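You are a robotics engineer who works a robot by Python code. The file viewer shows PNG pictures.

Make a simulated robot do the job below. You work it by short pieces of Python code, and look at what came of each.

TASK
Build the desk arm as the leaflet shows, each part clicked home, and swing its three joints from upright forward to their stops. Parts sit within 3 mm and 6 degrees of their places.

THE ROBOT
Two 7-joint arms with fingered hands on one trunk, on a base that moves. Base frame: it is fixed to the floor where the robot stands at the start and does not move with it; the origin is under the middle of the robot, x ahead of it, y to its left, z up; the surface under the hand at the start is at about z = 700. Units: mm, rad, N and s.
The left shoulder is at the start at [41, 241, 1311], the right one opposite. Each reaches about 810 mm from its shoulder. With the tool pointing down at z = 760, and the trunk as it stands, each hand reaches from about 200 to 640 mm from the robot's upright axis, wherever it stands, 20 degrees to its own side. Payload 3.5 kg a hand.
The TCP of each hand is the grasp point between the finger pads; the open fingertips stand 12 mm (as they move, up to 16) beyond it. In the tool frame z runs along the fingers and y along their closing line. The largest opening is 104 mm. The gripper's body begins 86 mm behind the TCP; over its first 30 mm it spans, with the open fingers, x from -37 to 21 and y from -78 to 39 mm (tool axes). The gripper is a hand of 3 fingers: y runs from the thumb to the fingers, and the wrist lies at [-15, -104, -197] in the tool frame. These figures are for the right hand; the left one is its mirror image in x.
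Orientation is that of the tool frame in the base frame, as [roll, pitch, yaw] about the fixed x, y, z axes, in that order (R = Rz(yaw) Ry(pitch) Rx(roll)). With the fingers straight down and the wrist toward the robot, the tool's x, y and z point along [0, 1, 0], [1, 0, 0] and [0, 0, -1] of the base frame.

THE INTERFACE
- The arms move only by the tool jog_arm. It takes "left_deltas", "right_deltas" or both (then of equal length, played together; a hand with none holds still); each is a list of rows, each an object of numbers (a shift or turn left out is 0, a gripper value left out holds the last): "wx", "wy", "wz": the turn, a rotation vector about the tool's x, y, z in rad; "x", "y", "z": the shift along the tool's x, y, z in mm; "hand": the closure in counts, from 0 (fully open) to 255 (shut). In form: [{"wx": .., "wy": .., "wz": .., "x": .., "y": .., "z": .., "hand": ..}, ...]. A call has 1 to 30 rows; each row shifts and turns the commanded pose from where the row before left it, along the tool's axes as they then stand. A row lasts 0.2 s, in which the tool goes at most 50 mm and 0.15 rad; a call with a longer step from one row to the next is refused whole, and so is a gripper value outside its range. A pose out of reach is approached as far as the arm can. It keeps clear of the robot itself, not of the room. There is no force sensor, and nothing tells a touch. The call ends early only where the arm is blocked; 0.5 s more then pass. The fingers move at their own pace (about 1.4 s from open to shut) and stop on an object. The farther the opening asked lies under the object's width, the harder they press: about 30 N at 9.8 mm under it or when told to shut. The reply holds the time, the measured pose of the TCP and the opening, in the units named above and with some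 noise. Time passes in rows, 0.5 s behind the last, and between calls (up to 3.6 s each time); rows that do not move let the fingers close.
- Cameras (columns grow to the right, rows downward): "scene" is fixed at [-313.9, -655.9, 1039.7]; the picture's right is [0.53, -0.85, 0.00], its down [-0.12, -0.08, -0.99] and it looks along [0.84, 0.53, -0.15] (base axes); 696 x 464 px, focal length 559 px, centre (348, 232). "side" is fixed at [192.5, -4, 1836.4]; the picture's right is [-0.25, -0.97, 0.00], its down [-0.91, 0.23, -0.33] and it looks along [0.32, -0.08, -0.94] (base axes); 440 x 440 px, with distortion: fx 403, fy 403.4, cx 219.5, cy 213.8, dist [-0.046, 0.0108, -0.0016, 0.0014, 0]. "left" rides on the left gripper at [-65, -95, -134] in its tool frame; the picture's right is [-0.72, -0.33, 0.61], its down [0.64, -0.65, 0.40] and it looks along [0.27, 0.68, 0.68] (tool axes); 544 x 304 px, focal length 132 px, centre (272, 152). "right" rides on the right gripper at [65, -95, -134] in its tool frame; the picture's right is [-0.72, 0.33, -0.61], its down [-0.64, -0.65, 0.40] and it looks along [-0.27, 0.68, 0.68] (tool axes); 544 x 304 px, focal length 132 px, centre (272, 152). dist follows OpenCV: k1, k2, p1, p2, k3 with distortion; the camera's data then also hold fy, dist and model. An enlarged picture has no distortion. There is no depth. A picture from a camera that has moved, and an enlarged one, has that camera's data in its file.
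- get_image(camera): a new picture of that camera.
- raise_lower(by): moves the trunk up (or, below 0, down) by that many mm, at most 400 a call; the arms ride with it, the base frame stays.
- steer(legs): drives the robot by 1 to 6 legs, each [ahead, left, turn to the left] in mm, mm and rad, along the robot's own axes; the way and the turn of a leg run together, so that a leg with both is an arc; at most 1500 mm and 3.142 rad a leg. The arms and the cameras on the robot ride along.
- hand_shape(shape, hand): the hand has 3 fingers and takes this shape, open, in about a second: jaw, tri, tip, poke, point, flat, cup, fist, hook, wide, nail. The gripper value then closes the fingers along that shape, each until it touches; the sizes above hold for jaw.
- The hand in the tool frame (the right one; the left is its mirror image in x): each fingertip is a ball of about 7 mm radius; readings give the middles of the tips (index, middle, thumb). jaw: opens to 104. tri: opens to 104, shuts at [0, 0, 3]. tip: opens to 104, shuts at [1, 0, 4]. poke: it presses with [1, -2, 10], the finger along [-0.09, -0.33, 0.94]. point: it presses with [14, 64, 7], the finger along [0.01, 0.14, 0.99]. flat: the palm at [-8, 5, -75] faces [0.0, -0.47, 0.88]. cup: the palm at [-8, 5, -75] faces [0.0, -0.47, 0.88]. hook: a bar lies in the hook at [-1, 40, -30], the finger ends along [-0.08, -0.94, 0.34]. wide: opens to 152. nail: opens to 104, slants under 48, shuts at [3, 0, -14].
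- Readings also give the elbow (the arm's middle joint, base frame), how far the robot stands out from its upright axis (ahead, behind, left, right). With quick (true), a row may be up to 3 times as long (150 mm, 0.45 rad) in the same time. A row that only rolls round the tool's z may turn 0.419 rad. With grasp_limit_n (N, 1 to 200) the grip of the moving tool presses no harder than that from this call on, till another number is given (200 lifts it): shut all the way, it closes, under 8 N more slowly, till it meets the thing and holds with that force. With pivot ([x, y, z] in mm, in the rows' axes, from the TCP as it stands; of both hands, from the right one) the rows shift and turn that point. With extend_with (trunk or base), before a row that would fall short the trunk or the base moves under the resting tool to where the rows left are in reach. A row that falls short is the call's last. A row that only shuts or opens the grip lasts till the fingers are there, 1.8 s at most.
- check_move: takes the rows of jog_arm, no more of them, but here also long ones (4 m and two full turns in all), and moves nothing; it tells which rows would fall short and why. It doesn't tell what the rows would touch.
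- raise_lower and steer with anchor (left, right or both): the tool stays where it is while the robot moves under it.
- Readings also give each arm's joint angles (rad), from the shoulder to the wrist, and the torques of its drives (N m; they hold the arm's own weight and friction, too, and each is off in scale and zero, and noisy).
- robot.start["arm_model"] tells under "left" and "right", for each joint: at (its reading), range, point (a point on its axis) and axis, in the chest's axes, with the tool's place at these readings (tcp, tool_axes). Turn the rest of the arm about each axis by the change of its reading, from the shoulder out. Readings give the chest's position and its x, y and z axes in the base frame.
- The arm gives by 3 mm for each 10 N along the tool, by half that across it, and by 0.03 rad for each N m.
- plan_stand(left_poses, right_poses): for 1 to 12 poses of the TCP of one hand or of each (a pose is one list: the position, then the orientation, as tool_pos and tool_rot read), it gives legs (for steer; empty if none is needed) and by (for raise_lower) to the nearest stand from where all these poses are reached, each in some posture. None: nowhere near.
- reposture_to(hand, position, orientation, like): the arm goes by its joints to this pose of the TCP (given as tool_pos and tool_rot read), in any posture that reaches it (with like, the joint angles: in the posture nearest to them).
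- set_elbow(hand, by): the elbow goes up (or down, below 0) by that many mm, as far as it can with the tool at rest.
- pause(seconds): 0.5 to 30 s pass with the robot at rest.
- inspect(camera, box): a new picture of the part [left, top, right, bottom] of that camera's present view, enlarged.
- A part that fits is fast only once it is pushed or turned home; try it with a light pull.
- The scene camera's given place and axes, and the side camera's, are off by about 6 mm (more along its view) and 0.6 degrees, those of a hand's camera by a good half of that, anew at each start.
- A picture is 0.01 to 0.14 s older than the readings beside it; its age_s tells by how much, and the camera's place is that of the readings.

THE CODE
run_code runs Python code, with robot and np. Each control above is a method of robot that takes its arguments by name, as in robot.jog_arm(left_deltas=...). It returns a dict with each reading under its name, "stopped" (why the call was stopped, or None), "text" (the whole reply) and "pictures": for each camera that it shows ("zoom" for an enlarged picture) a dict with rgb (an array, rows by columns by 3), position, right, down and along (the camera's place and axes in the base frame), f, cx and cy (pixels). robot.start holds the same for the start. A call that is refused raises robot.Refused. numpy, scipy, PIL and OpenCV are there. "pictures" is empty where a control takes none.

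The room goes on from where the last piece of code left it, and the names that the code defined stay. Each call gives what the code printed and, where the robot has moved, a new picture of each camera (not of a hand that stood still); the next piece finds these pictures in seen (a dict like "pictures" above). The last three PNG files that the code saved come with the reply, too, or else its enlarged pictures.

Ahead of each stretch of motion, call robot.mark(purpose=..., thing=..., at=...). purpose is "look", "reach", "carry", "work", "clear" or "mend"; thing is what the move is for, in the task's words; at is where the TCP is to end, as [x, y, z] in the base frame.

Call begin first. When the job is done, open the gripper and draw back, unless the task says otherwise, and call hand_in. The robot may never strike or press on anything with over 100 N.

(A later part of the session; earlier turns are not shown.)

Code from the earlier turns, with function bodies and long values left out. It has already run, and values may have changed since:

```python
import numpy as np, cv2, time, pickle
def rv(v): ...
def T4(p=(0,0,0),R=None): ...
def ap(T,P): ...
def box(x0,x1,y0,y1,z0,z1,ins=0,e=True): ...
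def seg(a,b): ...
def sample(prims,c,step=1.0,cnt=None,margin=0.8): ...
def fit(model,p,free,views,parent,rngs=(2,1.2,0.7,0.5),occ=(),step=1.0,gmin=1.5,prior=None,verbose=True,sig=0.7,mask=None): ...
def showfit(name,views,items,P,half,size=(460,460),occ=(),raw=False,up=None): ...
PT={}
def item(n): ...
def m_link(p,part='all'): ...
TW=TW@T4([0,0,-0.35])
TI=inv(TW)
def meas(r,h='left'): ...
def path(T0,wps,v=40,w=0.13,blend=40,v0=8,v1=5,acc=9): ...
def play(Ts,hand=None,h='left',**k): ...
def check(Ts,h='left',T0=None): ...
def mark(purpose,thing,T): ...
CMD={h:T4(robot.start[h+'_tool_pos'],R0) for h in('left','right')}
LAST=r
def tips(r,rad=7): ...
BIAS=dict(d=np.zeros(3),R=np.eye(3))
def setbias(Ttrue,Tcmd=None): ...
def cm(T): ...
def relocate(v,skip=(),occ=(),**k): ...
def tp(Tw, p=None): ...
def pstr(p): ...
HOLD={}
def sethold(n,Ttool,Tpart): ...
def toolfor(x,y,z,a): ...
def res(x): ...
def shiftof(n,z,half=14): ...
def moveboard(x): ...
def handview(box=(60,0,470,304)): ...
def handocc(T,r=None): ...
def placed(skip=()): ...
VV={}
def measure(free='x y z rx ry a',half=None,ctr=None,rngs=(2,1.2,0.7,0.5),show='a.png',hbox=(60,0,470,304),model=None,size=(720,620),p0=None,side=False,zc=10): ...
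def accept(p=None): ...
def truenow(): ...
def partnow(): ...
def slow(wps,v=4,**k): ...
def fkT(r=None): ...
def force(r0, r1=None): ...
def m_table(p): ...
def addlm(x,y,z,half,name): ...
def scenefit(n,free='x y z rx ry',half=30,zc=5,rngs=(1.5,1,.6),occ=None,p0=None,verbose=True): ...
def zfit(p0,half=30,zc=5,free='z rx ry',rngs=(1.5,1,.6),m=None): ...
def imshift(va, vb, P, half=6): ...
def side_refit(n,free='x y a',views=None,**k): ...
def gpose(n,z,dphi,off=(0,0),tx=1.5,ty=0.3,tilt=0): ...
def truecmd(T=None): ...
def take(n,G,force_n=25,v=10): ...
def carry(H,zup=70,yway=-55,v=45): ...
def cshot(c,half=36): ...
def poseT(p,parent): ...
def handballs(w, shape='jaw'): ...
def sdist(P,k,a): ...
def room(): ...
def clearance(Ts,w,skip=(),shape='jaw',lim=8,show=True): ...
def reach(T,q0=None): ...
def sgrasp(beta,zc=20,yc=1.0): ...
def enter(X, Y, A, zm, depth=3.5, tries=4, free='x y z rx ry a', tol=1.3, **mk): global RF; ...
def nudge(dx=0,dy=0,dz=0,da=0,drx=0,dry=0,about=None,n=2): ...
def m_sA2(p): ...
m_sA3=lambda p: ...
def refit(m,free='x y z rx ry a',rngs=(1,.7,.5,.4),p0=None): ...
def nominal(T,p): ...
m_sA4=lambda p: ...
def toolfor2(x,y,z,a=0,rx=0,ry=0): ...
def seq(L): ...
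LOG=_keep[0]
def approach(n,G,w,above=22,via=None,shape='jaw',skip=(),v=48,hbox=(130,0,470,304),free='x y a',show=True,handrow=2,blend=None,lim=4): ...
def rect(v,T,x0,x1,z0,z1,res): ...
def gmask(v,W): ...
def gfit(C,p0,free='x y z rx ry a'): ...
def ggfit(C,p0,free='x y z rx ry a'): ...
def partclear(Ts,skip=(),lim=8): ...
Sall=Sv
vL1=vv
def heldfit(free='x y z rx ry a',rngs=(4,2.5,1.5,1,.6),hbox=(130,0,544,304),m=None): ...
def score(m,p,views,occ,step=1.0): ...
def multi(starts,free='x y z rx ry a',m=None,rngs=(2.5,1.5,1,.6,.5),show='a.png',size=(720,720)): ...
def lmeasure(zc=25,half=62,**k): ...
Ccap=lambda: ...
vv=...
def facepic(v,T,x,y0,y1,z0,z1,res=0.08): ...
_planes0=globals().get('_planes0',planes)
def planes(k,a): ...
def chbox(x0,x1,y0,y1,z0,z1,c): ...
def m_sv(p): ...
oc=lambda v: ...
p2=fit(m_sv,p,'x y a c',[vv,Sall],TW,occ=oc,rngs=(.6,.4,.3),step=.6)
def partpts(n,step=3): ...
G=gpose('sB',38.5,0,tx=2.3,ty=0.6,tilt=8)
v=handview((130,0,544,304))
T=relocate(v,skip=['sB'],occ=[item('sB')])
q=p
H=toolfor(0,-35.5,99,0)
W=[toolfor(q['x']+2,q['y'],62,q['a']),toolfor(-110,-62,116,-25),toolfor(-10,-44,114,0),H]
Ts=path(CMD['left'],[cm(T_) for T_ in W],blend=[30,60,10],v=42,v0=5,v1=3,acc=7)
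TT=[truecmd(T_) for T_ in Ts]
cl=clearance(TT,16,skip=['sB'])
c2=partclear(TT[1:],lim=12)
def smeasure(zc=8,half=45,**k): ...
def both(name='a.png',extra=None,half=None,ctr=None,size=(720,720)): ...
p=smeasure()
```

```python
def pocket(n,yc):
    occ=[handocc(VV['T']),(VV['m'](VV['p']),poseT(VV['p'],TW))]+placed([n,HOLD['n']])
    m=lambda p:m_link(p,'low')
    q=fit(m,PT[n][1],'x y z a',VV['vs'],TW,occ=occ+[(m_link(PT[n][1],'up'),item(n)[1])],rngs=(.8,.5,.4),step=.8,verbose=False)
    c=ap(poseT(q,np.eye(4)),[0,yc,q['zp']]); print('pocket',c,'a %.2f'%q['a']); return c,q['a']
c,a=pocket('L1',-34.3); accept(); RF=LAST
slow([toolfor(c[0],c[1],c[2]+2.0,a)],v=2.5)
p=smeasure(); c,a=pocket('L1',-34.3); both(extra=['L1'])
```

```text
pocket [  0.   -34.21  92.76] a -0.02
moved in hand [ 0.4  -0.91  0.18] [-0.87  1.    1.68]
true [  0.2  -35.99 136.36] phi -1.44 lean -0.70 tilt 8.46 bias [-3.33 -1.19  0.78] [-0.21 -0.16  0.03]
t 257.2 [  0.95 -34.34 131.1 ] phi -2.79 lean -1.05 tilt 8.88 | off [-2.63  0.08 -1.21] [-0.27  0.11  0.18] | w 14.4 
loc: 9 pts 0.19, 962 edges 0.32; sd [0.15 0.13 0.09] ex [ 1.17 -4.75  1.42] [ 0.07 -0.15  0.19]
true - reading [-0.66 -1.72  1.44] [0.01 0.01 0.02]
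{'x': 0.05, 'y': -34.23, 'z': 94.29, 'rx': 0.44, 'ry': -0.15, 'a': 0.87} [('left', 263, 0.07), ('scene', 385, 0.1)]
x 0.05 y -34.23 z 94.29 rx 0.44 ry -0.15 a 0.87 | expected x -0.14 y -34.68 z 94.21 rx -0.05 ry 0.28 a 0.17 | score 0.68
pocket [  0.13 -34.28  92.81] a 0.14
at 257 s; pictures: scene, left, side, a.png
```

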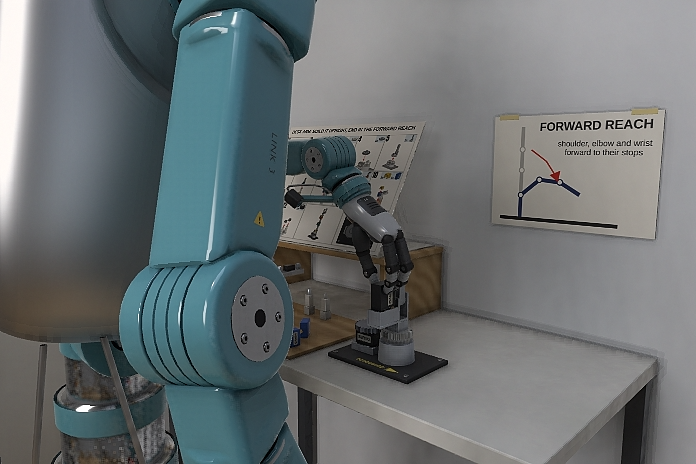

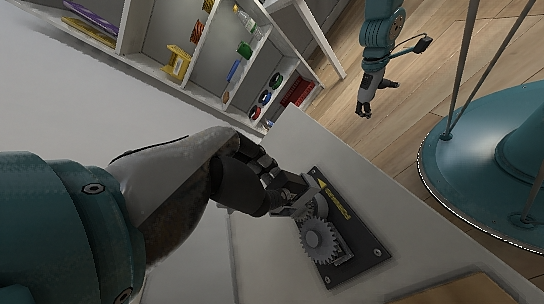

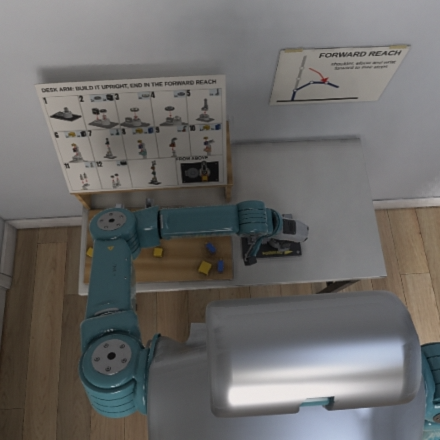

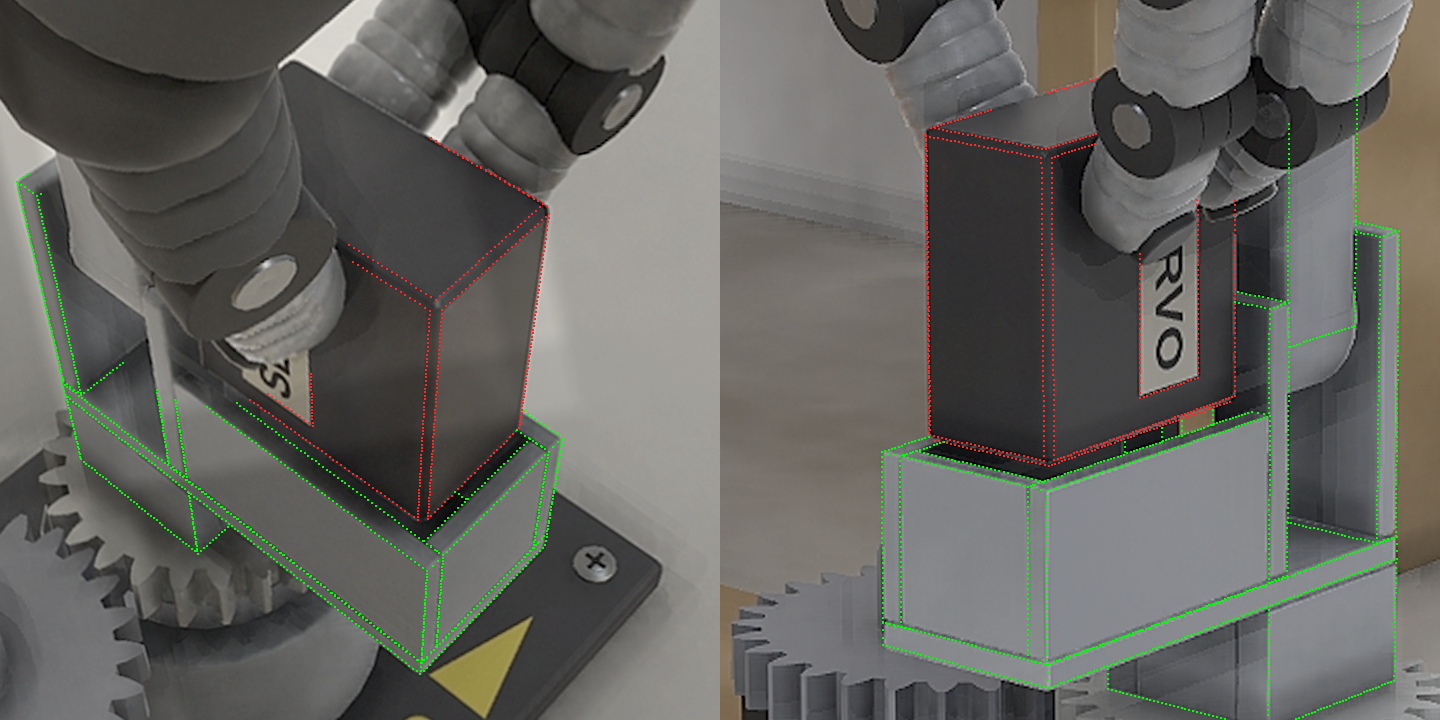

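```python
RF=LAST; nudge(dz=-5.5,da=-0.55,n=4); print('F',force(RF))
p=smeasure(); both(extra=['L1'])
```

```text
t 258.2 [  1.92 -34.66 129.3 ] phi -3.23 lean -1.28 tilt 8.94 | off [-1.64 -0.24  2.49] [-0.22 -0.12  0.3 ] | w 14.5 
F [ 0.74  0.16 -5.34]
loc: 9 pts 0.28, 983 edges 0.36; sd [0.14 0.12 0.09] ex [ 0.54 -3.14  2.73] [ 0.2  -0.15  0.14]
true - reading [-1.13 -1.36  1.12] [ 0.01  0.08 -0.06]
{'x': 0.69, 'y': -34.41, 'z': 92.43, 'rx': 0.01, 'ry': -0.67, 'a': 0.23} [('left', 270, 0.08), ('scene', 346, 0.12)]
x 0.69 y -34.41 z 92.43 rx 0.01 ry -0.67 a 0.23 | expected x 0.48 y -34.62 z 92.09 rx -0.00 ry 0.12 a -0.35 | score 0.66
at 258 s; pictures: scene, side, a.png
```

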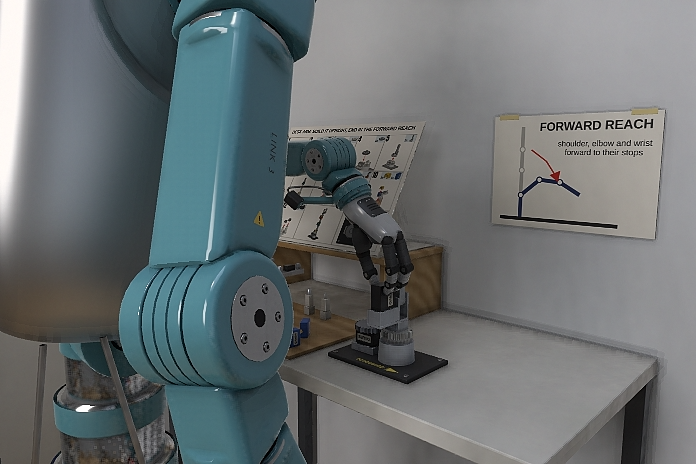

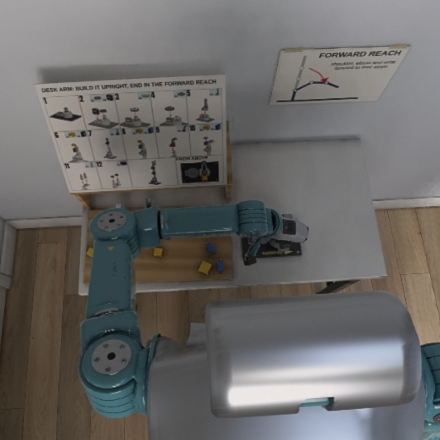

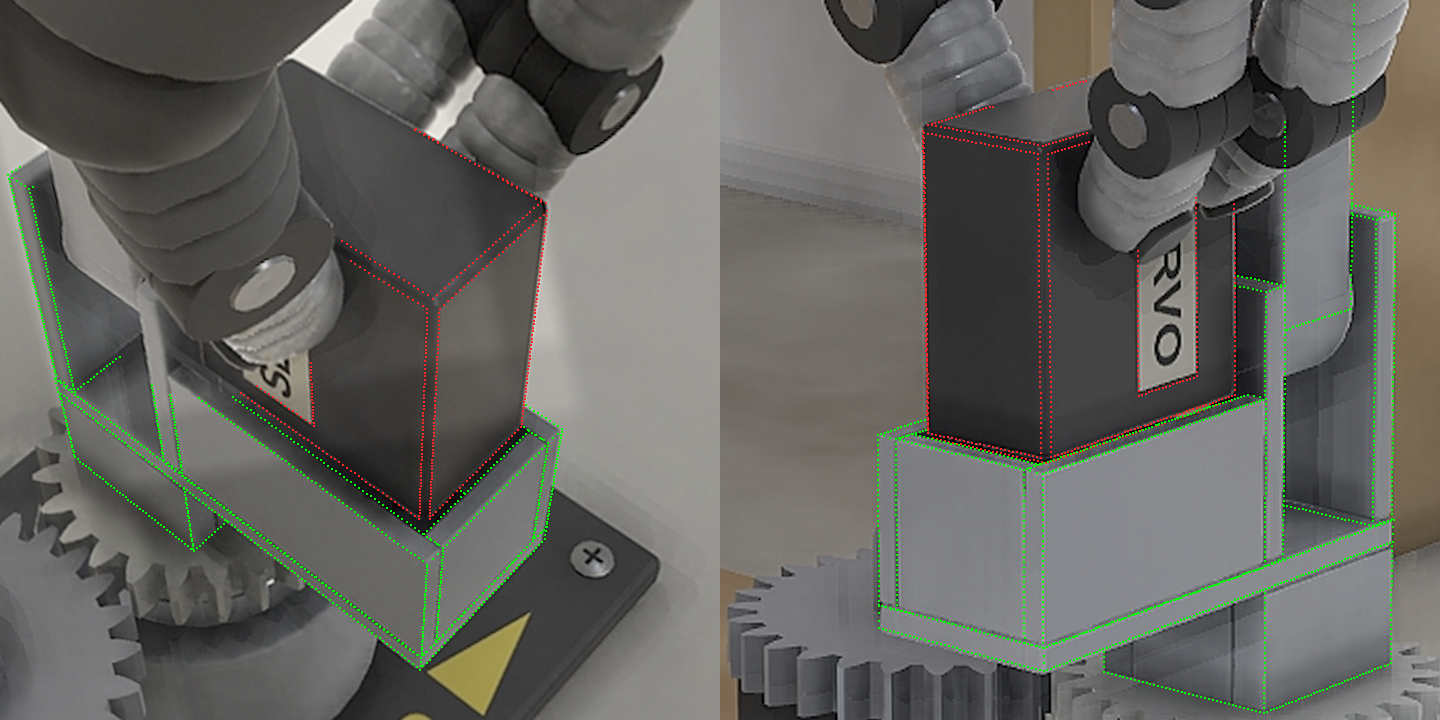

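```python
def nudges(L,about=None):
    # cumulative offsets (dx,dy,dz,drx,dry,da) of the held part from the present command, one row each
    c=CMD['left']; o=(poseT(VV['p'],TW)[:3,3]-BIAS['d']) if about is None else about; Ts=[]
    for u in L:
        u=list(u)+[0]*(6-len(u)); R=TW[:3,:3]@rv(np.radians(u[3:6]))@TW[:3,:3].T
        Ts.append(T4(o+R@(c[:3,3]-o)+TW[:3,:3]@np.array(u[:3],float),R@c[:3,:3]))
    return play(Ts)
nudges([(-0.3,0,2.8,0,-0.8),(-1.0,0,3.0,0,-1.2),(-1.6,0,2.6,0,-1.2),(-1.6,0,1.2,0,-0.8),(-1.3,0,-0.5,0,-0.2)]); print('F',force(RF))
p=smeasure(); both(extra=['L1'])
```

```text
t 259.4 [  1.88 -34.97 125.5 ] phi -3.29 lean -1.33 tilt 8.83 | off [-0.26 -0.55 -0.81] [-0.34  0.03  0.23] | w 14.4 
F [-1.81  0.2   1.23]
loc: 9 pts 0.28, 961 edges 0.32; sd [0.14 0.13 0.09] ex [ 0.01 -4.47  2.56] [ 0.18 -0.2   0.08]
true - reading [-2.27 -1.23  1.79] [ 0.05 -0.14  0.05]
{'x': -0.24, 'y': -33.99, 'z': 89.27, 'rx': 1.0, 'ry': -1.58, 'a': 0.06} [('left', 234, 0.08), ('scene', 251, 0.08)]
x -0.24 y -33.99 z 89.27 rx 1.00 ry -1.58 a 0.06 | expected x -0.52 y -34.85 z 88.96 rx -0.08 ry -0.15 a -0.32 | score 0.69
at 259 s; pictures: scene, left, side, a.png
```

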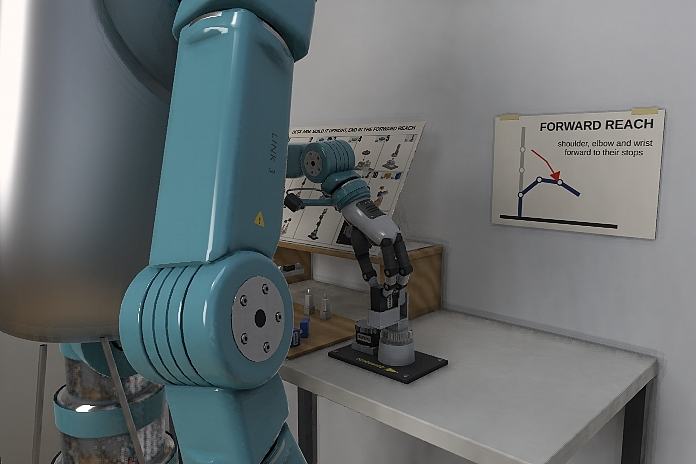

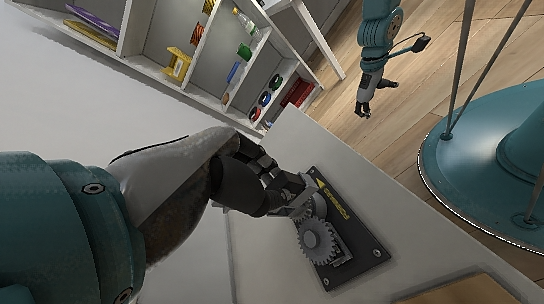

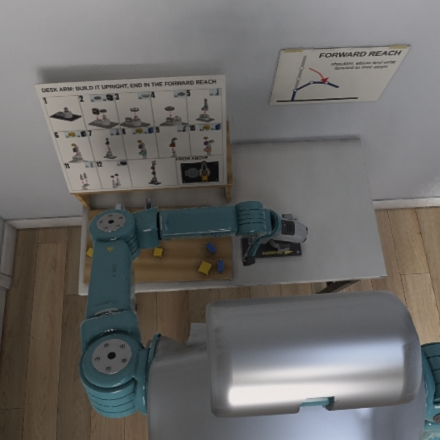

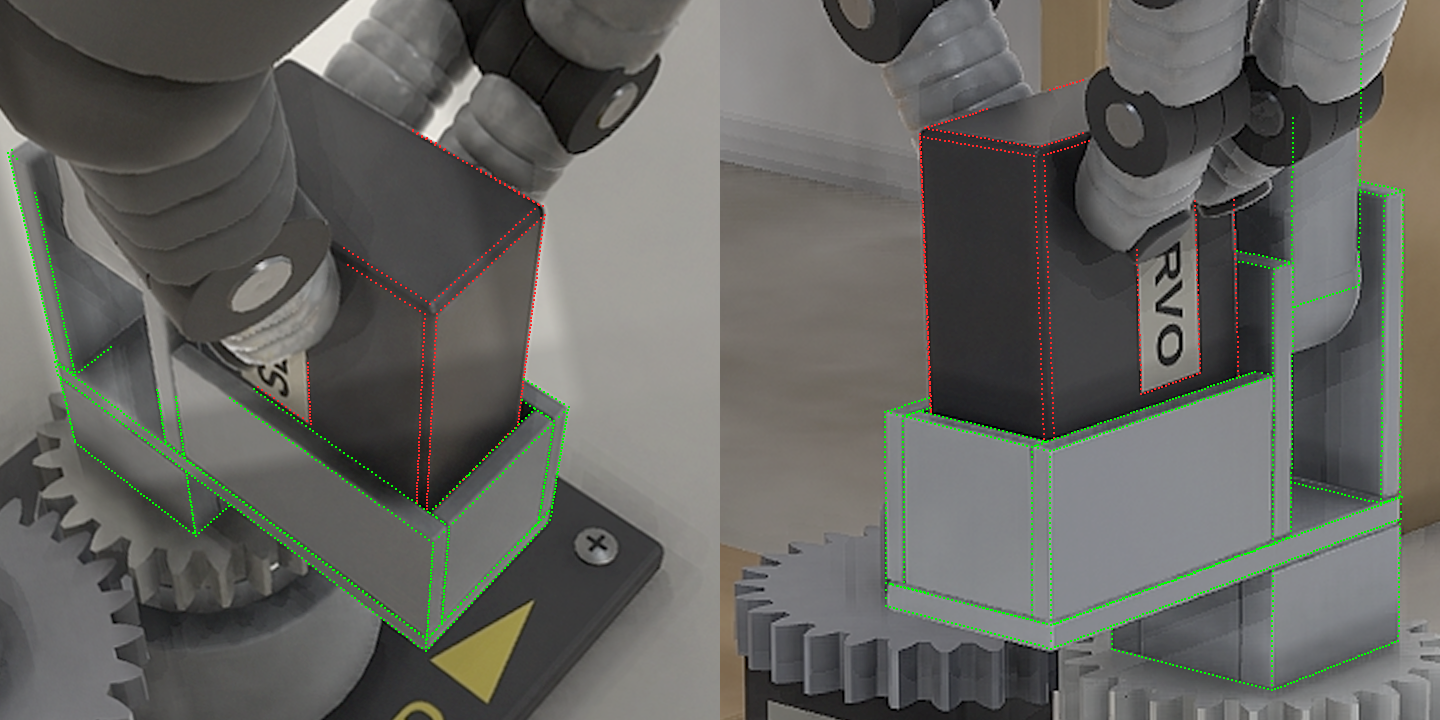

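```python
accept(); RF=LAST
slow([toolfor2(-0.1,-34.9,86,0,-0.3,0),toolfor2(-0.1,-35.0,77.5,0,-0.3,0)],v=3,blend=1); print('F',force(RF))
p=smeasure(zc=25); both(extra=['L1'])
```

```text
moved in hand [0.28 0.86 0.31] [ 1.08 -1.42  0.38]
true [ -0.39 -36.2  127.29] phi -3.25 lean -1.47 tilt 8.89 bias [-2.53 -1.78  0.98] [-0.29 -0.1   0.28]
t 260.8 [  1.29 -35.08 114.7 ] phi -3.25 lean 0.03 tilt 7.39 | off [-2.03 -0.51  0.13] [-0.4  -0.09  0.32] | w 14.4 
F [ 1.48  0.29 -1.58]
loc: 9 pts 0.29, 918 edges 0.35; sd [0.14 0.12 0.09] ex [ 0.45 -4.2   2.29] [ 0.18 -0.13  0.12]
true - reading [-0.61 -0.85  1.15] [ 0.01  0.04 -0.03]
{'x': -0.35, 'y': -34.47, 'z': 77.82, 'rx': -0.12, 'ry': 0.3, 'a': -0.01} [('left', 168, 0.06), ('scene', 162, 0.08)]
x -0.35 y -34.47 z 77.82 rx -0.12 ry 0.30 a -0.01 | expected x -0.24 y -34.65 z 77.80 rx -0.41 ry 0.05 a 0.01 | score 0.65
at 261 s; pictures: scene, left, side, a.png
```

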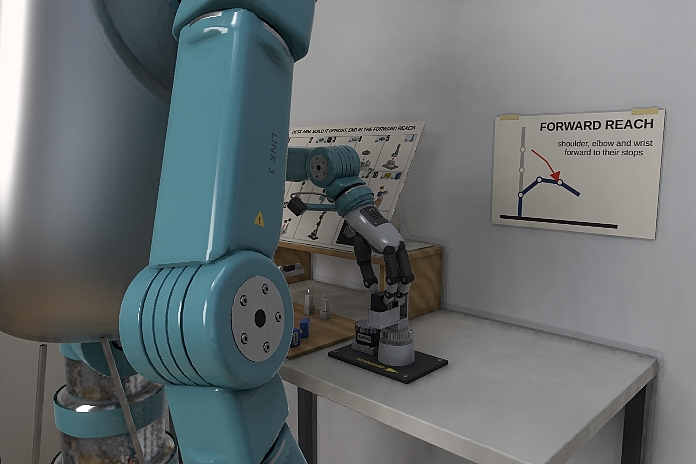

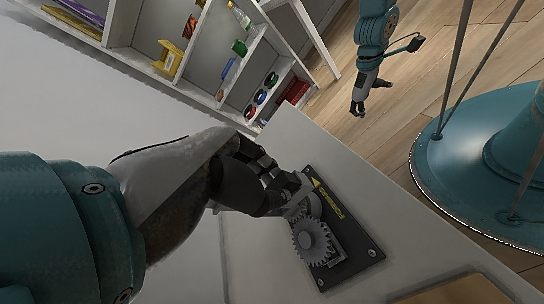

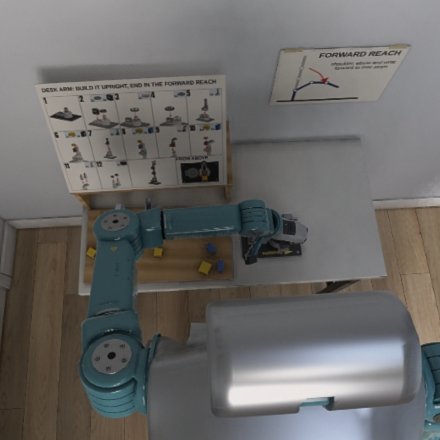

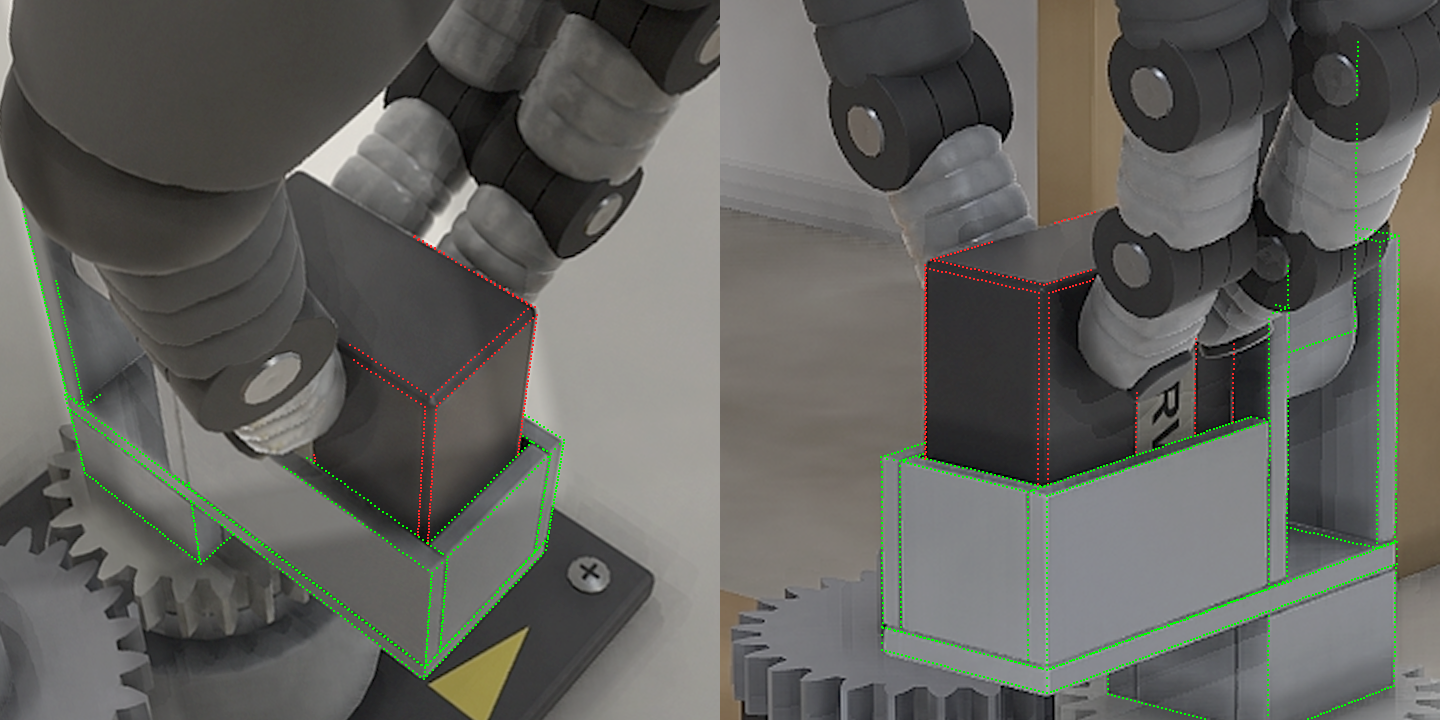

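```python
accept(); RF=LAST; mark('work','black servo',toolfor(0,-34.8,70.7,0))
Ccap=lambda: cshot([0,-30,100],36); Pa=ap(TW,[-10,-53.5,110]); Pb=ap(TW,[10,-53.5,108])
slow([toolfor(0,-34.7,69.2,0)],v=3); print('F',force(RF)); C0=Ccap(); p=smeasure(zc=30,show=None)
slow([toolfor(-0.3,-34.7,64.5,0)],v=3); C1=Ccap(); print('F',force(RF),imshift(C0,C1,Pa,4),imshift(C0,C1,Pb,4))
slow([toolfor(0,-34.7,70.0,0)],v=4); C2=Ccap(); print('F',force(RF),imshift(C1,C2,Pa,4),imshift(C1,C2,Pb,4))
play([cm(toolfor(0,-34.7,72.0,0))]); C3=Ccap(); print('F',force(RF),imshift(C1,C3,Pa,4),imshift(C1,C3,Pb,4))
p=smeasure(zc=30); both(extra=['L1'])
```

```text
moved in hand [-0.12  0.19  0.02] [ 0.29  0.26 -0.02]
true [  0.68 -35.93 115.85] phi -3.29 lean 0.07 tilt 7.39 bias [-2.63 -1.36  1.29] [-0.4  -0.06  0.29]
t 261.8 [  1.43 -36.38 108.  ] phi -3.30 lean -0.32 tilt 7.74 | off [-2.03 -1.5   2.05] [-0.19 -0.16  0.27] | w 14.5 
F [-2.72 -1.43 -1.44]
loc: 9 pts 0.21, 892 edges 0.37; sd [0.13 0.11 0.08] ex [-0.36 -5.09  2.2 ] [ 0.1  -0.05  0.11]
true - reading [-0.52 -0.05  1.01] [ 0.1  -0.05  0.01]
{'x': -0.02, 'y': -34.69, 'z': 71.29, 'rx': 0.22, 'ry': 0.1, 'a': 0.2} [('left', 143, 0.08), ('scene', 125, 0.08)]
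x -0.02 y -34.69 z 71.29 rx 0.22 ry 0.10 a 0.20 | expected x 0.18 y -34.68 z 70.99 rx 0.30 ry -0.15 a -0.01 | score 0.63
t 262.4 [  1.52 -35.24 107.  ] phi -3.24 lean -0.71 tilt 7.96 | off [-1.64 -0.36  5.75] [ 0.01 -0.57  0.33] | w 14.5 
F [  0.76   0.02 -10.41] (array([-0.12, -0.28]), 0.98) (array([-0.28, -0.28]), 0.98)
t 263.1 [  1.39 -35.07 108.1 ] phi -3.31 lean -0.37 tilt 7.68 | off [-2.08 -0.19  1.35] [-0.25 -0.21  0.26] | w 14.5 
F [-3.04 -0.38  0.2 ] (array([0.06, 0.16]), 0.99) (array([-0.06, -0.01]), 0.99)
t 263.5 [  1.29 -35.08 108.5 ] phi -3.28 lean -0.15 tilt 7.62 | off [-2.18 -0.21 -0.25] [-0.3   0.02  0.29] | w 14.4 
F [-2.18 -0.61  2.83] (array([0.03, 0.17]), 0.98) (array([-0.19,  0.01]), 0.99)
loc: 9 pts 0.29, 910 edges 0.36; sd [0.14 0.12 0.09] ex [ 0.81 -3.77  3.1 ] [ 0.17 -0.13  0.05]
true - reading [-0.24 -1.22  0.54] [ 0.06 -0.13  0.  ]
{'x': -0.11, 'y': -34.71, 'z': 71.15, 'rx': 0.13, 'ry': 0.13, 'a': 0.17} [('left', 145, 0.08), ('scene', 121, 0.04)]
x -0.11 y -34.71 z 71.15 rx 0.13 ry 0.13 a 0.17 | expected x 0.26 y -34.65 z 71.01 rx 0.16 ry -0.06 a 0.00 | score 0.65
at 264 s; pictures: scene, left, side, a.png
```

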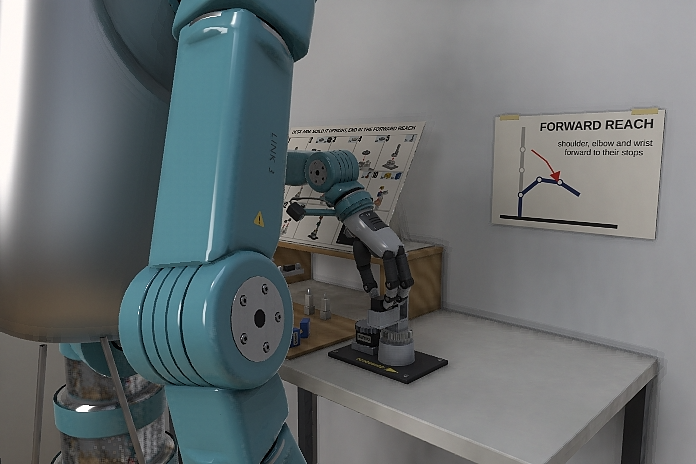

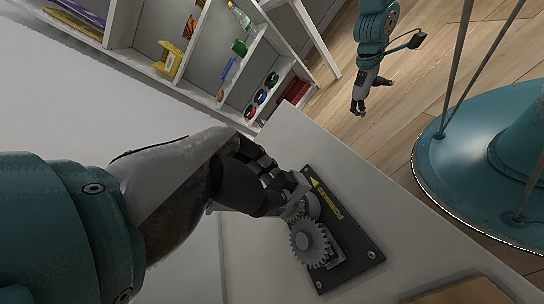

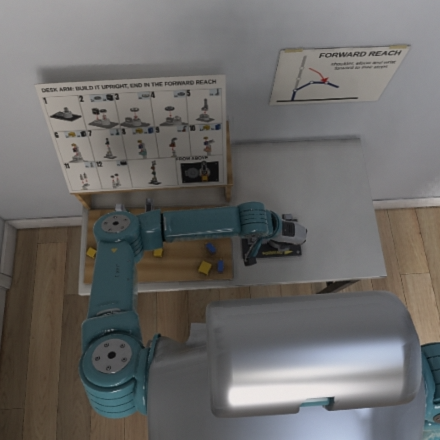

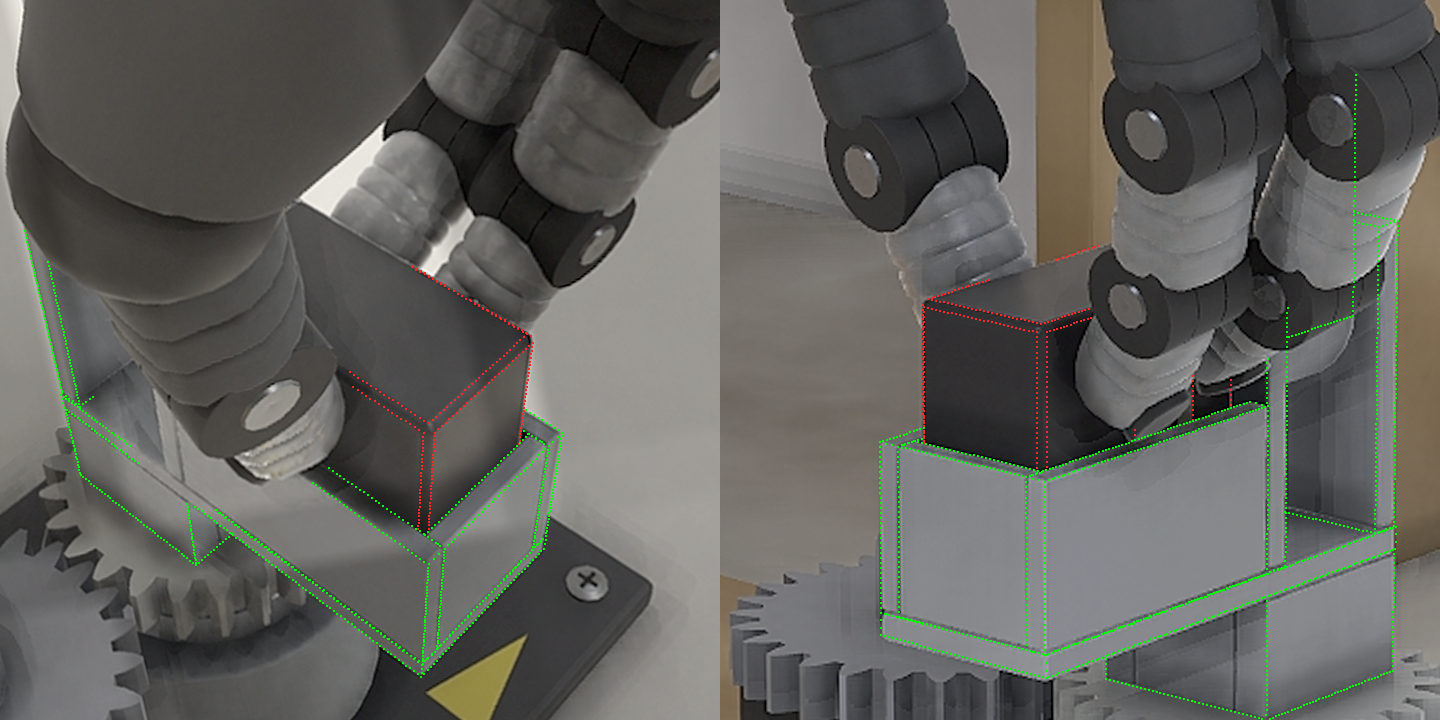

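```python
play([cm(toolfor(0,-34.7,73.8,0))]); C4=Ccap(); print('F',force(RF),imshift(C1,C4,Pa,4),imshift(C1,C4,Pb,4))
showfit('a.png',[C3,C4],[],ap(TW,[0,-35,103]),30,(700,600))
```

```text
t 263.9 [  2.03 -35.76 108.7 ] phi -3.27 lean -0.09 tilt 7.62 | off [-1.44 -0.88 -1.85] [-0.3   0.07  0.3 ] | w 14.3 
F [-3.65 -1.06  5.84] (array([0.03, 0.13]), 0.98) (array([-0.19,  0.02]), 0.99)
at 264 s; pictures: scene, side, a.png
```

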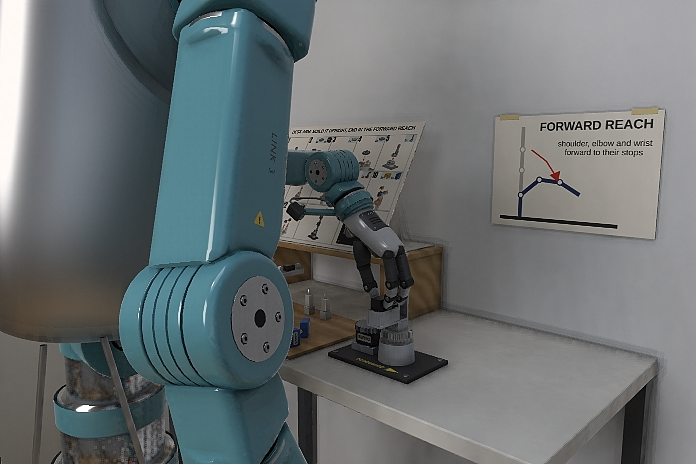

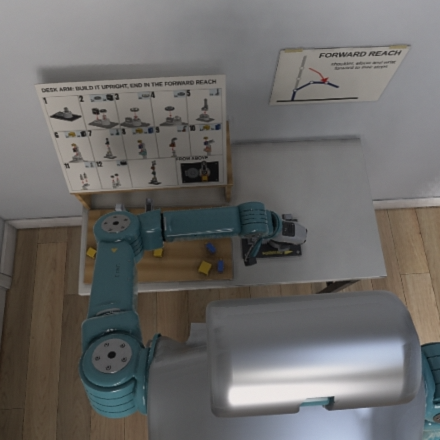

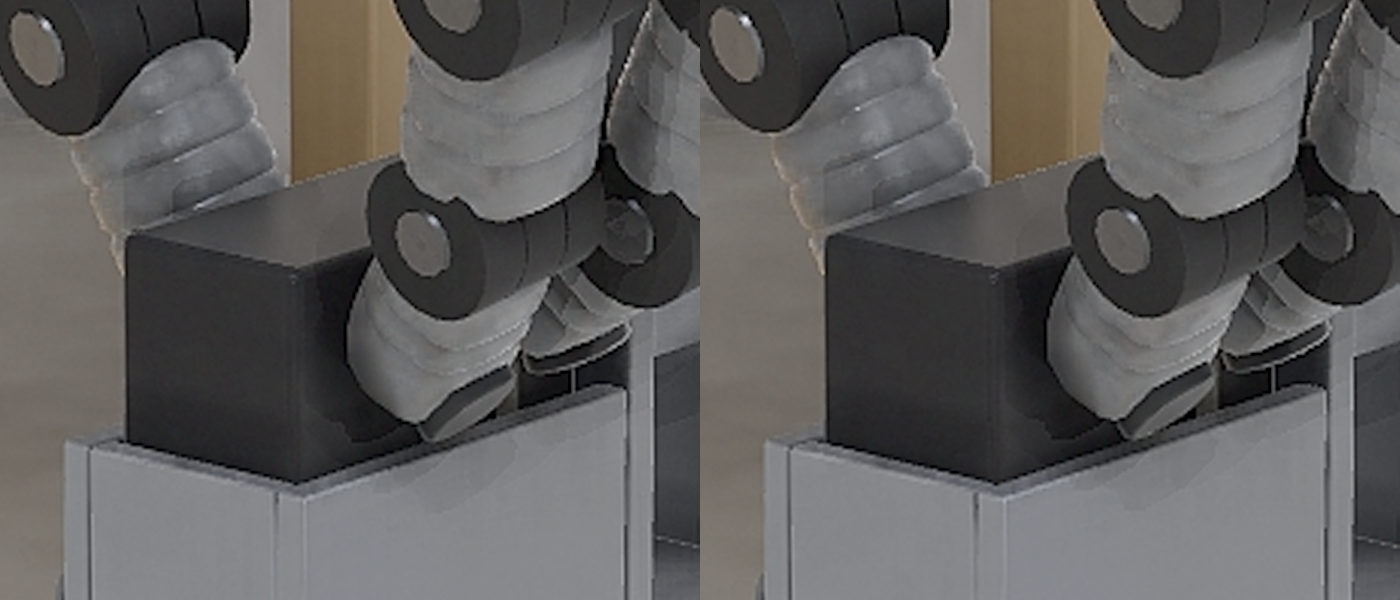

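```python
play([cm(toolfor(1.0,-34.7,72.5,0)),cm(toolfor(2.2,-34.7,72,0))]); C5=Ccap(); print('F',force(RF),imshift(C4,C5,Pa,4),imshift(C4,C5,Pb,4),'L1',imshift(C4,C5,ap(TW,[13.4,-57,90]),4))
print('L1 under press',imshift(C0,C1,ap(TW,[13.4,-57,90]),4),imshift(C1,C4,ap(TW,[13.4,-57,90]),4))
showfit('a.png',[C4,C5],[],ap(TW,[0,-35,103]),30,(700,600))
```

```text
t 264.5 [  3.13 -35.14 109.6 ] phi -3.16 lean -0.15 tilt 7.73 | off [-2.53 -0.26  0.85] [-0.18  0.01  0.41] | w 14.1 
F [ 4.35 -0.45  1.51] (array([0.08, 0.05]), 0.99) (array([ 0.11, -0.03]), 0.98) L1 (array([0.02, 0.  ]), 0.95)
L1 under press (array([-0.  , -0.05]), 0.98) (array([0.02, 0.03]), 0.93)
at 264 s; pictures: scene, side, a.png
```

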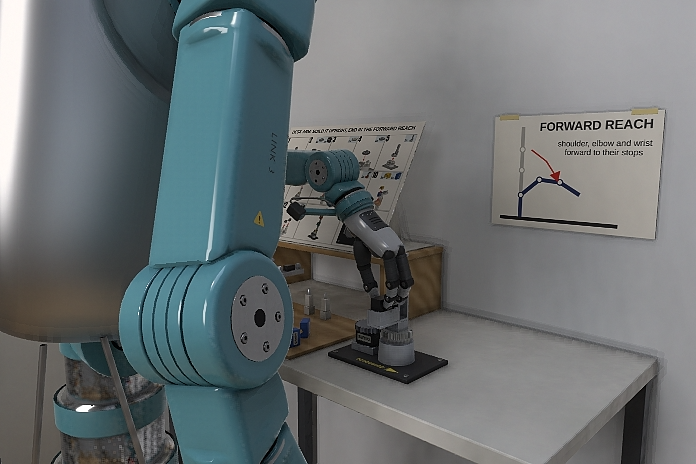

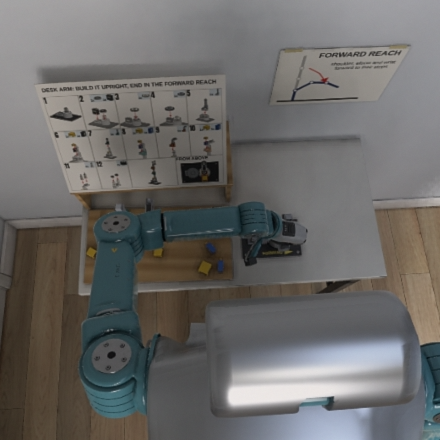

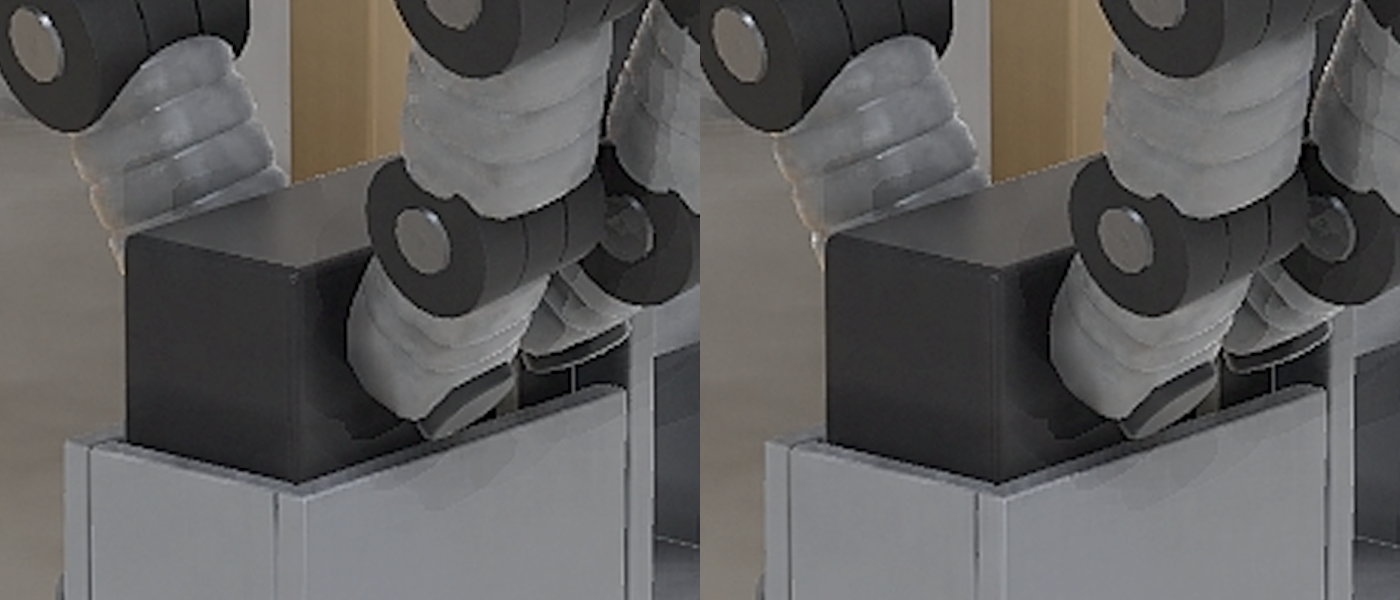

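```python
prev=None
for i,(c,r) in enumerate(LOG):
    if r['time']>167: break
    L=TI@c; M=TI@meas(r); y=L[:3,1]; phi=np.degrees(np.arctan2(y[1],y[0]))
    if abs(L[0,3])<90 and abs(L[1,3])<40:
        F=force(prev,r) if prev is not None else np.zeros(3)
        print(i,'t%.1f'%r['time'],'cmd %.1f %.1f %.1f'%tuple(L[:3,3]),'phi %.0f'%phi,'offz %.1f'%(M[2,3]-L[2,3]),'z %.1f'%M[2,3],r['left_shape'],'w',r['left_width'],'dFz %.1f'%F[2],r['stopped'] or '')
    prev=r
```

```text
15 t33.1 cmd 0.1 3.6 65.1 phi 25 offz -1.2 z 63.9 nail w 38.8 dFz -5.4 
16 t33.9 cmd 1.1 3.8 60.1 phi 25 offz -2.0 z 58.1 nail w 38.0 dFz -0.1 
17 t35.4 cmd 0.0 3.4 37.0 phi 25 offz -0.9 z 36.1 nail w 38.0 dFz -0.6 
18 t36.3 cmd 0.5 3.1 30.9 phi 25 offz 1.6 z 32.5 nail w 38.0 dFz -4.1 
19 t39.1 cmd 0.5 3.1 82.9 phi 25 offz -0.9 z 82.0 nail w 51.2 dFz 5.1 
20 t40.0 cmd 0.5 3.1 82.9 phi 25 offz -1.2 z 81.7 jaw w 93.7 dFz 0.3 
21 t42.4 cmd 1.5 0.5 53.2 phi 0 offz -0.5 z 52.7 jaw w 22.8 dFz 0.2 
22 t43.2 cmd 1.5 0.5 50.2 phi 0 offz 2.1 z 52.3 jaw w 23.6 dFz -3.9 
23 t44.1 cmd 1.5 0.5 46.2 phi 0 offz 4.1 z 50.3 jaw w 23.1 dFz -7.6 
24 t45.0 cmd 1.5 0.5 42.2 phi 0 offz 10.3 z 52.5 jaw w 24.1 dFz -9.2 
25 t47.6 cmd 1.5 0.5 43.7 phi 0 offz -1.7 z 42.0 jaw w 50.3 dFz 21.0 
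26 t48.9 cmd 1.5 0.5 43.7 phi 0 offz -1.9 z 41.8 jaw w 39.7 dFz 0.5 
27 t49.8 cmd 1.5 0.5 47.2 phi 0 offz -1.4 z 45.8 jaw w 37.5 dFz 0.9 
28 t51.3 cmd 1.1 0.0 59.3 phi 0 offz 0.0 z 59.3 jaw w 36.6 dFz 0.4 
29 t52.7 cmd 0.8 0.3 47.7 phi 0 offz -1.9 z 45.8 jaw w 36.6 dFz -0.5 
30 t53.8 cmd 0.8 0.3 44.2 phi 0 offz -0.5 z 43.7 jaw w 36.6 dFz -2.1 
31 t54.3 cmd 0.8 0.3 41.7 phi 0 offz 1.7 z 43.4 jaw w 36.7 dFz -3.6 
32 t54.8 cmd 0.8 0.3 38.7 phi 0 offz 3.9 z 42.6 jaw w 36.7 dFz -7.1 
33 t55.4 cmd 0.8 0.3 35.7 phi 0 offz 6.7 z 42.4 jaw w 37.1 dFz -5.0 
34 t57.3 cmd 0.8 0.3 46.7 phi 0 offz -0.3 z 46.4 jaw w 37.1 dFz 18.8 
35 t59.0 cmd 0.8 0.3 43.7 phi 0 offz -1.5 z 42.2 jaw w 52.1 dFz -1.8 
39 t69.3 cmd -60.1 2.3 46.3 phi 90 offz -1.1 z 45.2 jaw w 13.3 dFz 6.3 
40 t70.7 cmd -61.3 3.0 34.1 phi 90 offz -0.3 z 33.8 jaw w 13.3 dFz -1.2 
41 t71.5 cmd -61.3 3.0 29.6 phi 90 offz 0.2 z 29.8 jaw w 13.4 dFz -2.5 
42 t72.0 cmd -61.3 3.0 27.6 phi 90 offz 1.8 z 29.4 jaw w 13.7 dFz -3.7 
43 t72.6 cmd -61.3 3.0 25.1 phi 90 offz 4.5 z 29.6 jaw w 13.4 dFz -3.7 
44 t73.3 cmd -61.3 3.0 22.1 phi 90 offz 7.2 z 29.3 jaw w 13.5 dFz -2.3 
45 t74.1 cmd -61.3 3.0 30.1 phi 90 offz -0.3 z 29.8 jaw w 13.5 dFz 14.5 
46 t74.7 cmd -61.3 3.0 31.4 phi 90 offz -1.2 z 30.2 jaw w 13.5 dFz 0.1 
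47 t75.1 cmd -61.3 3.0 33.3 phi 90 offz -1.7 z 31.6 jaw w 14.0 dFz 0.8 
48 t76.3 cmd -61.3 3.0 18.1 phi 90 offz 10.5 z 28.6 jaw w 14.1 dFz -18.8 
49 t77.1 cmd -61.3 3.0 12.1 phi 90 offz 13.1 z 25.2 jaw w 14.1 dFz -7.3 
50 t78.5 cmd -61.3 3.0 26.6 phi 90 offz -0.1 z 26.5 jaw w 13.3 dFz 24.2 
51 t79.1 cmd -61.3 3.0 29.1 phi 90 offz -2.1 z 27.0 jaw w 13.4 dFz 0.9 
52 t79.7 cmd -60.3 3.3 32.1 phi 90 offz -3.9 z 28.2 jaw w 13.4 dFz 0.9 
53 t80.4 cmd -60.3 3.3 35.6 phi 90 offz -1.6 z 34.0 jaw w 13.4 dFz 0.2 
54 t81.3 cmd -60.3 3.3 44.1 phi 90 offz -0.1 z 44.0 jaw w 13.9 dFz -1.4 
55 t83.1 cmd -58.6 4.1 24.8 phi 86 offz 9.7 z 34.5 jaw w 15.0 dFz -20.3 
56 t83.7 cmd -58.6 4.1 25.8 phi 86 offz -0.1 z 25.7 jaw w 19.3 dFz 18.2 
57 t85.2 cmd -64.7 2.5 51.8 phi 90 offz -1.1 z 50.7 jaw w 30.5 dFz 0.8 
58 t87.0 cmd -64.7 2.5 51.8 phi 90 offz -1.6 z 50.2 jaw w 4.3 dFz 0.2 
59 t88.3 cmd -64.7 2.5 39.8 phi 90 offz 5.5 z 45.3 jaw w 2.7 dFz -10.5 
60 t89.4 cmd -64.7 2.5 30.8 phi 90 offz 11.3 z 42.1 jaw w 3.3 dFz -11.2 
61 t90.5 cmd -64.7 2.5 22.8 phi 90 offz 15.9 z 38.7 jaw w 3.8 dFz -6.2 
62 t93.0 cmd -64.7 2.5 76.8 phi 90 offz -2.4 z 74.4 jaw w 3.8 dFz 28.6 
64 t97.9 cmd -60.6 -36.9 16.8 phi -0 offz -1.5 z 15.3 jaw w 52.5 dFz -0.9 
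65 t99.5 cmd -60.6 -36.9 16.8 phi -0 offz -1.6 z 15.2 jaw w 33.5 dFz 0.3 
73 t119.4 cmd -59.1 2.6 47.3 phi 90 offz 0.6 z 47.9 jaw w 14.1 dFz 0.3 
74 t120.5 cmd -60.4 3.9 39.9 phi 90 offz 2.7 z 42.6 jaw w 14.6 dFz -4.0 
75 t121.4 cmd -61.1 5.9 39.9 phi 92 offz 3.7 z 43.6 jaw w 14.6 dFz -3.2 
76 t122.0 cmd -59.5 5.3 40.2 phi 92 offz 3.1 z 43.3 jaw w 14.6 dFz 0.2 
77 t123.0 cmd -60.0 4.8 47.7 phi 91 offz 0.4 z 48.1 jaw w 15.4 dFz 7.1 
78 t123.8 cmd -59.3 4.2 45.0 phi 90 offz -0.7 z 44.3 jaw w 15.4 dFz -1.4 
79 t124.2 cmd -58.7 4.1 45.1 phi 90 offz -0.8 z 44.3 jaw w 15.4 dFz 0.1 
80 t125.0 cmd -58.9 3.7 39.9 phi 90 offz 1.8 z 41.7 jaw w 15.5 dFz -3.3 
81 t126.8 cmd -57.3 3.7 37.0 phi 90 offz 0.4 z 37.4 jaw w 14.6 dFz 3.8 
82 t128.1 cmd -58.2 3.7 20.6 phi 90 offz 9.5 z 30.1 jaw w 15.2 dFz -18.5 
83 t129.2 cmd -58.2 3.7 31.6 phi 90 offz -0.6 z 31.0 jaw w 15.5 dFz 19.4 
84 t130.0 cmd -58.2 3.7 34.1 phi 90 offz -0.5 z 33.6 jaw w 15.5 dFz -0.2 
85 t130.7 cmd -58.6 3.7 30.1 phi 90 offz 0.0 z 30.1 jaw w 15.5 dFz -1.8 
86 t132.1 cmd -58.6 3.7 30.1 phi 90 offz -0.8 z 29.3 jaw w 31.6 dFz 0.5 
87 t133.1 cmd -64.7 2.4 50.8 phi 90 offz -1.4 z 49.4 jaw w 31.8 dFz 0.5 
88 t133.8 cmd -66.3 1.2 51.9 phi 90 offz -0.9 z 51.0 jaw w 22.2 dFz -0.4 
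89 t134.6 cmd -66.3 1.2 51.9 phi 90 offz -1.1 z 50.8 jaw w 5.4 dFz -0.1 
90 t135.9 cmd -67.3 0.7 38.9 phi 90 offz 10.0 z 48.9 jaw w 3.2 dFz -17.6 
91 t137.0 cmd -68.3 0.2 30.9 phi 90 offz 17.6 z 48.5 jaw w 4.0 dFz -14.1 
92 t138.1 cmd -69.3 -0.3 23.9 phi 90 offz 25.4 z 49.3 jaw w 1.6 dFz -12.8 
93 t138.6 cmd -66.3 1.2 46.4 phi 90 offz 2.3 z 48.7 jaw w 2.0 dFz 40.1 stopped in row 1 (left hand): the arm was blocked; the commanded pose is now the measured one
94 t139.5 cmd -66.3 -2.3 46.4 phi 90 offz 3.7 z 50.1 jaw w 3.1 dFz 0.7 
95 t140.6 cmd -62.3 1.9 54.0 phi 90 offz 0.2 z 54.2 jaw w 33.0 dFz 2.7 
96 t141.9 cmd -58.5 3.1 31.0 phi 90 offz -2.5 z 28.5 jaw w 33.0 dFz 0.4 
97 t143.4 cmd -58.5 3.1 31.0 phi 90 offz -2.7 z 28.3 jaw w 15.1 dFz 1.4 
98 t143.9 cmd -58.5 3.1 33.0 phi 90 offz -3.5 z 29.5 jaw w 14.9 dFz 0.8 
99 t144.7 cmd -57.3 4.3 27.0 phi 90 offz 0.7 z 27.7 jaw w 15.4 dFz -7.1 
100 t145.9 cmd -57.3 4.3 27.0 phi 90 offz -0.9 z 26.1 jaw w 29.7 dFz 6.2 
101 t146.8 cmd -58.5 -3.2 31.0 phi 90 offz -2.1 z 28.9 jaw w 29.7 dFz -0.2 
102 t149.4 cmd 4.3 3.5 45.5 phi 90 offz -1.1 z 44.4 jaw w 50.7 dFz 0.9 
103 t150.4 cmd 4.3 -3.5 45.5 phi 90 offz -0.3 z 45.2 jaw w 50.7 dFz -1.2 
104 t153.7 cmd 2.8 1.7 72.0 phi 0 offz -1.8 z 70.2 jaw w 51.6 dFz 4.7 
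105 t155.2 cmd 1.9 1.5 54.7 phi -0 offz -1.7 z 53.0 jaw w 20.6 dFz 1.0 
106 t156.5 cmd 1.9 1.5 44.7 phi -0 offz 7.7 z 52.4 jaw w 23.3 dFz -13.1 
107 t157.6 cmd 1.9 1.5 37.7 phi -0 offz 14.4 z 52.1 jaw w 24.0 dFz -14.7 
108 t158.5 cmd 1.9 1.5 33.7 phi -0 offz 17.7 z 51.4 jaw w 23.2 dFz -7.3 
109 t159.8 cmd 1.9 1.5 58.7 phi -0 offz -0.7 z 58.0 jaw w 19.5 dFz 36.0 
110 t162.0 cmd 3.1 2.1 46.2 phi 45 offz -1.0 z 45.2 jaw w 51.1 dFz -1.2 
111 t163.8 cmd 8.1 7.1 46.2 phi 45 offz -1.4 z 44.8 jaw w 52.4 dFz 0.7
at 264 s; pictures: none, as the robot has not moved
```

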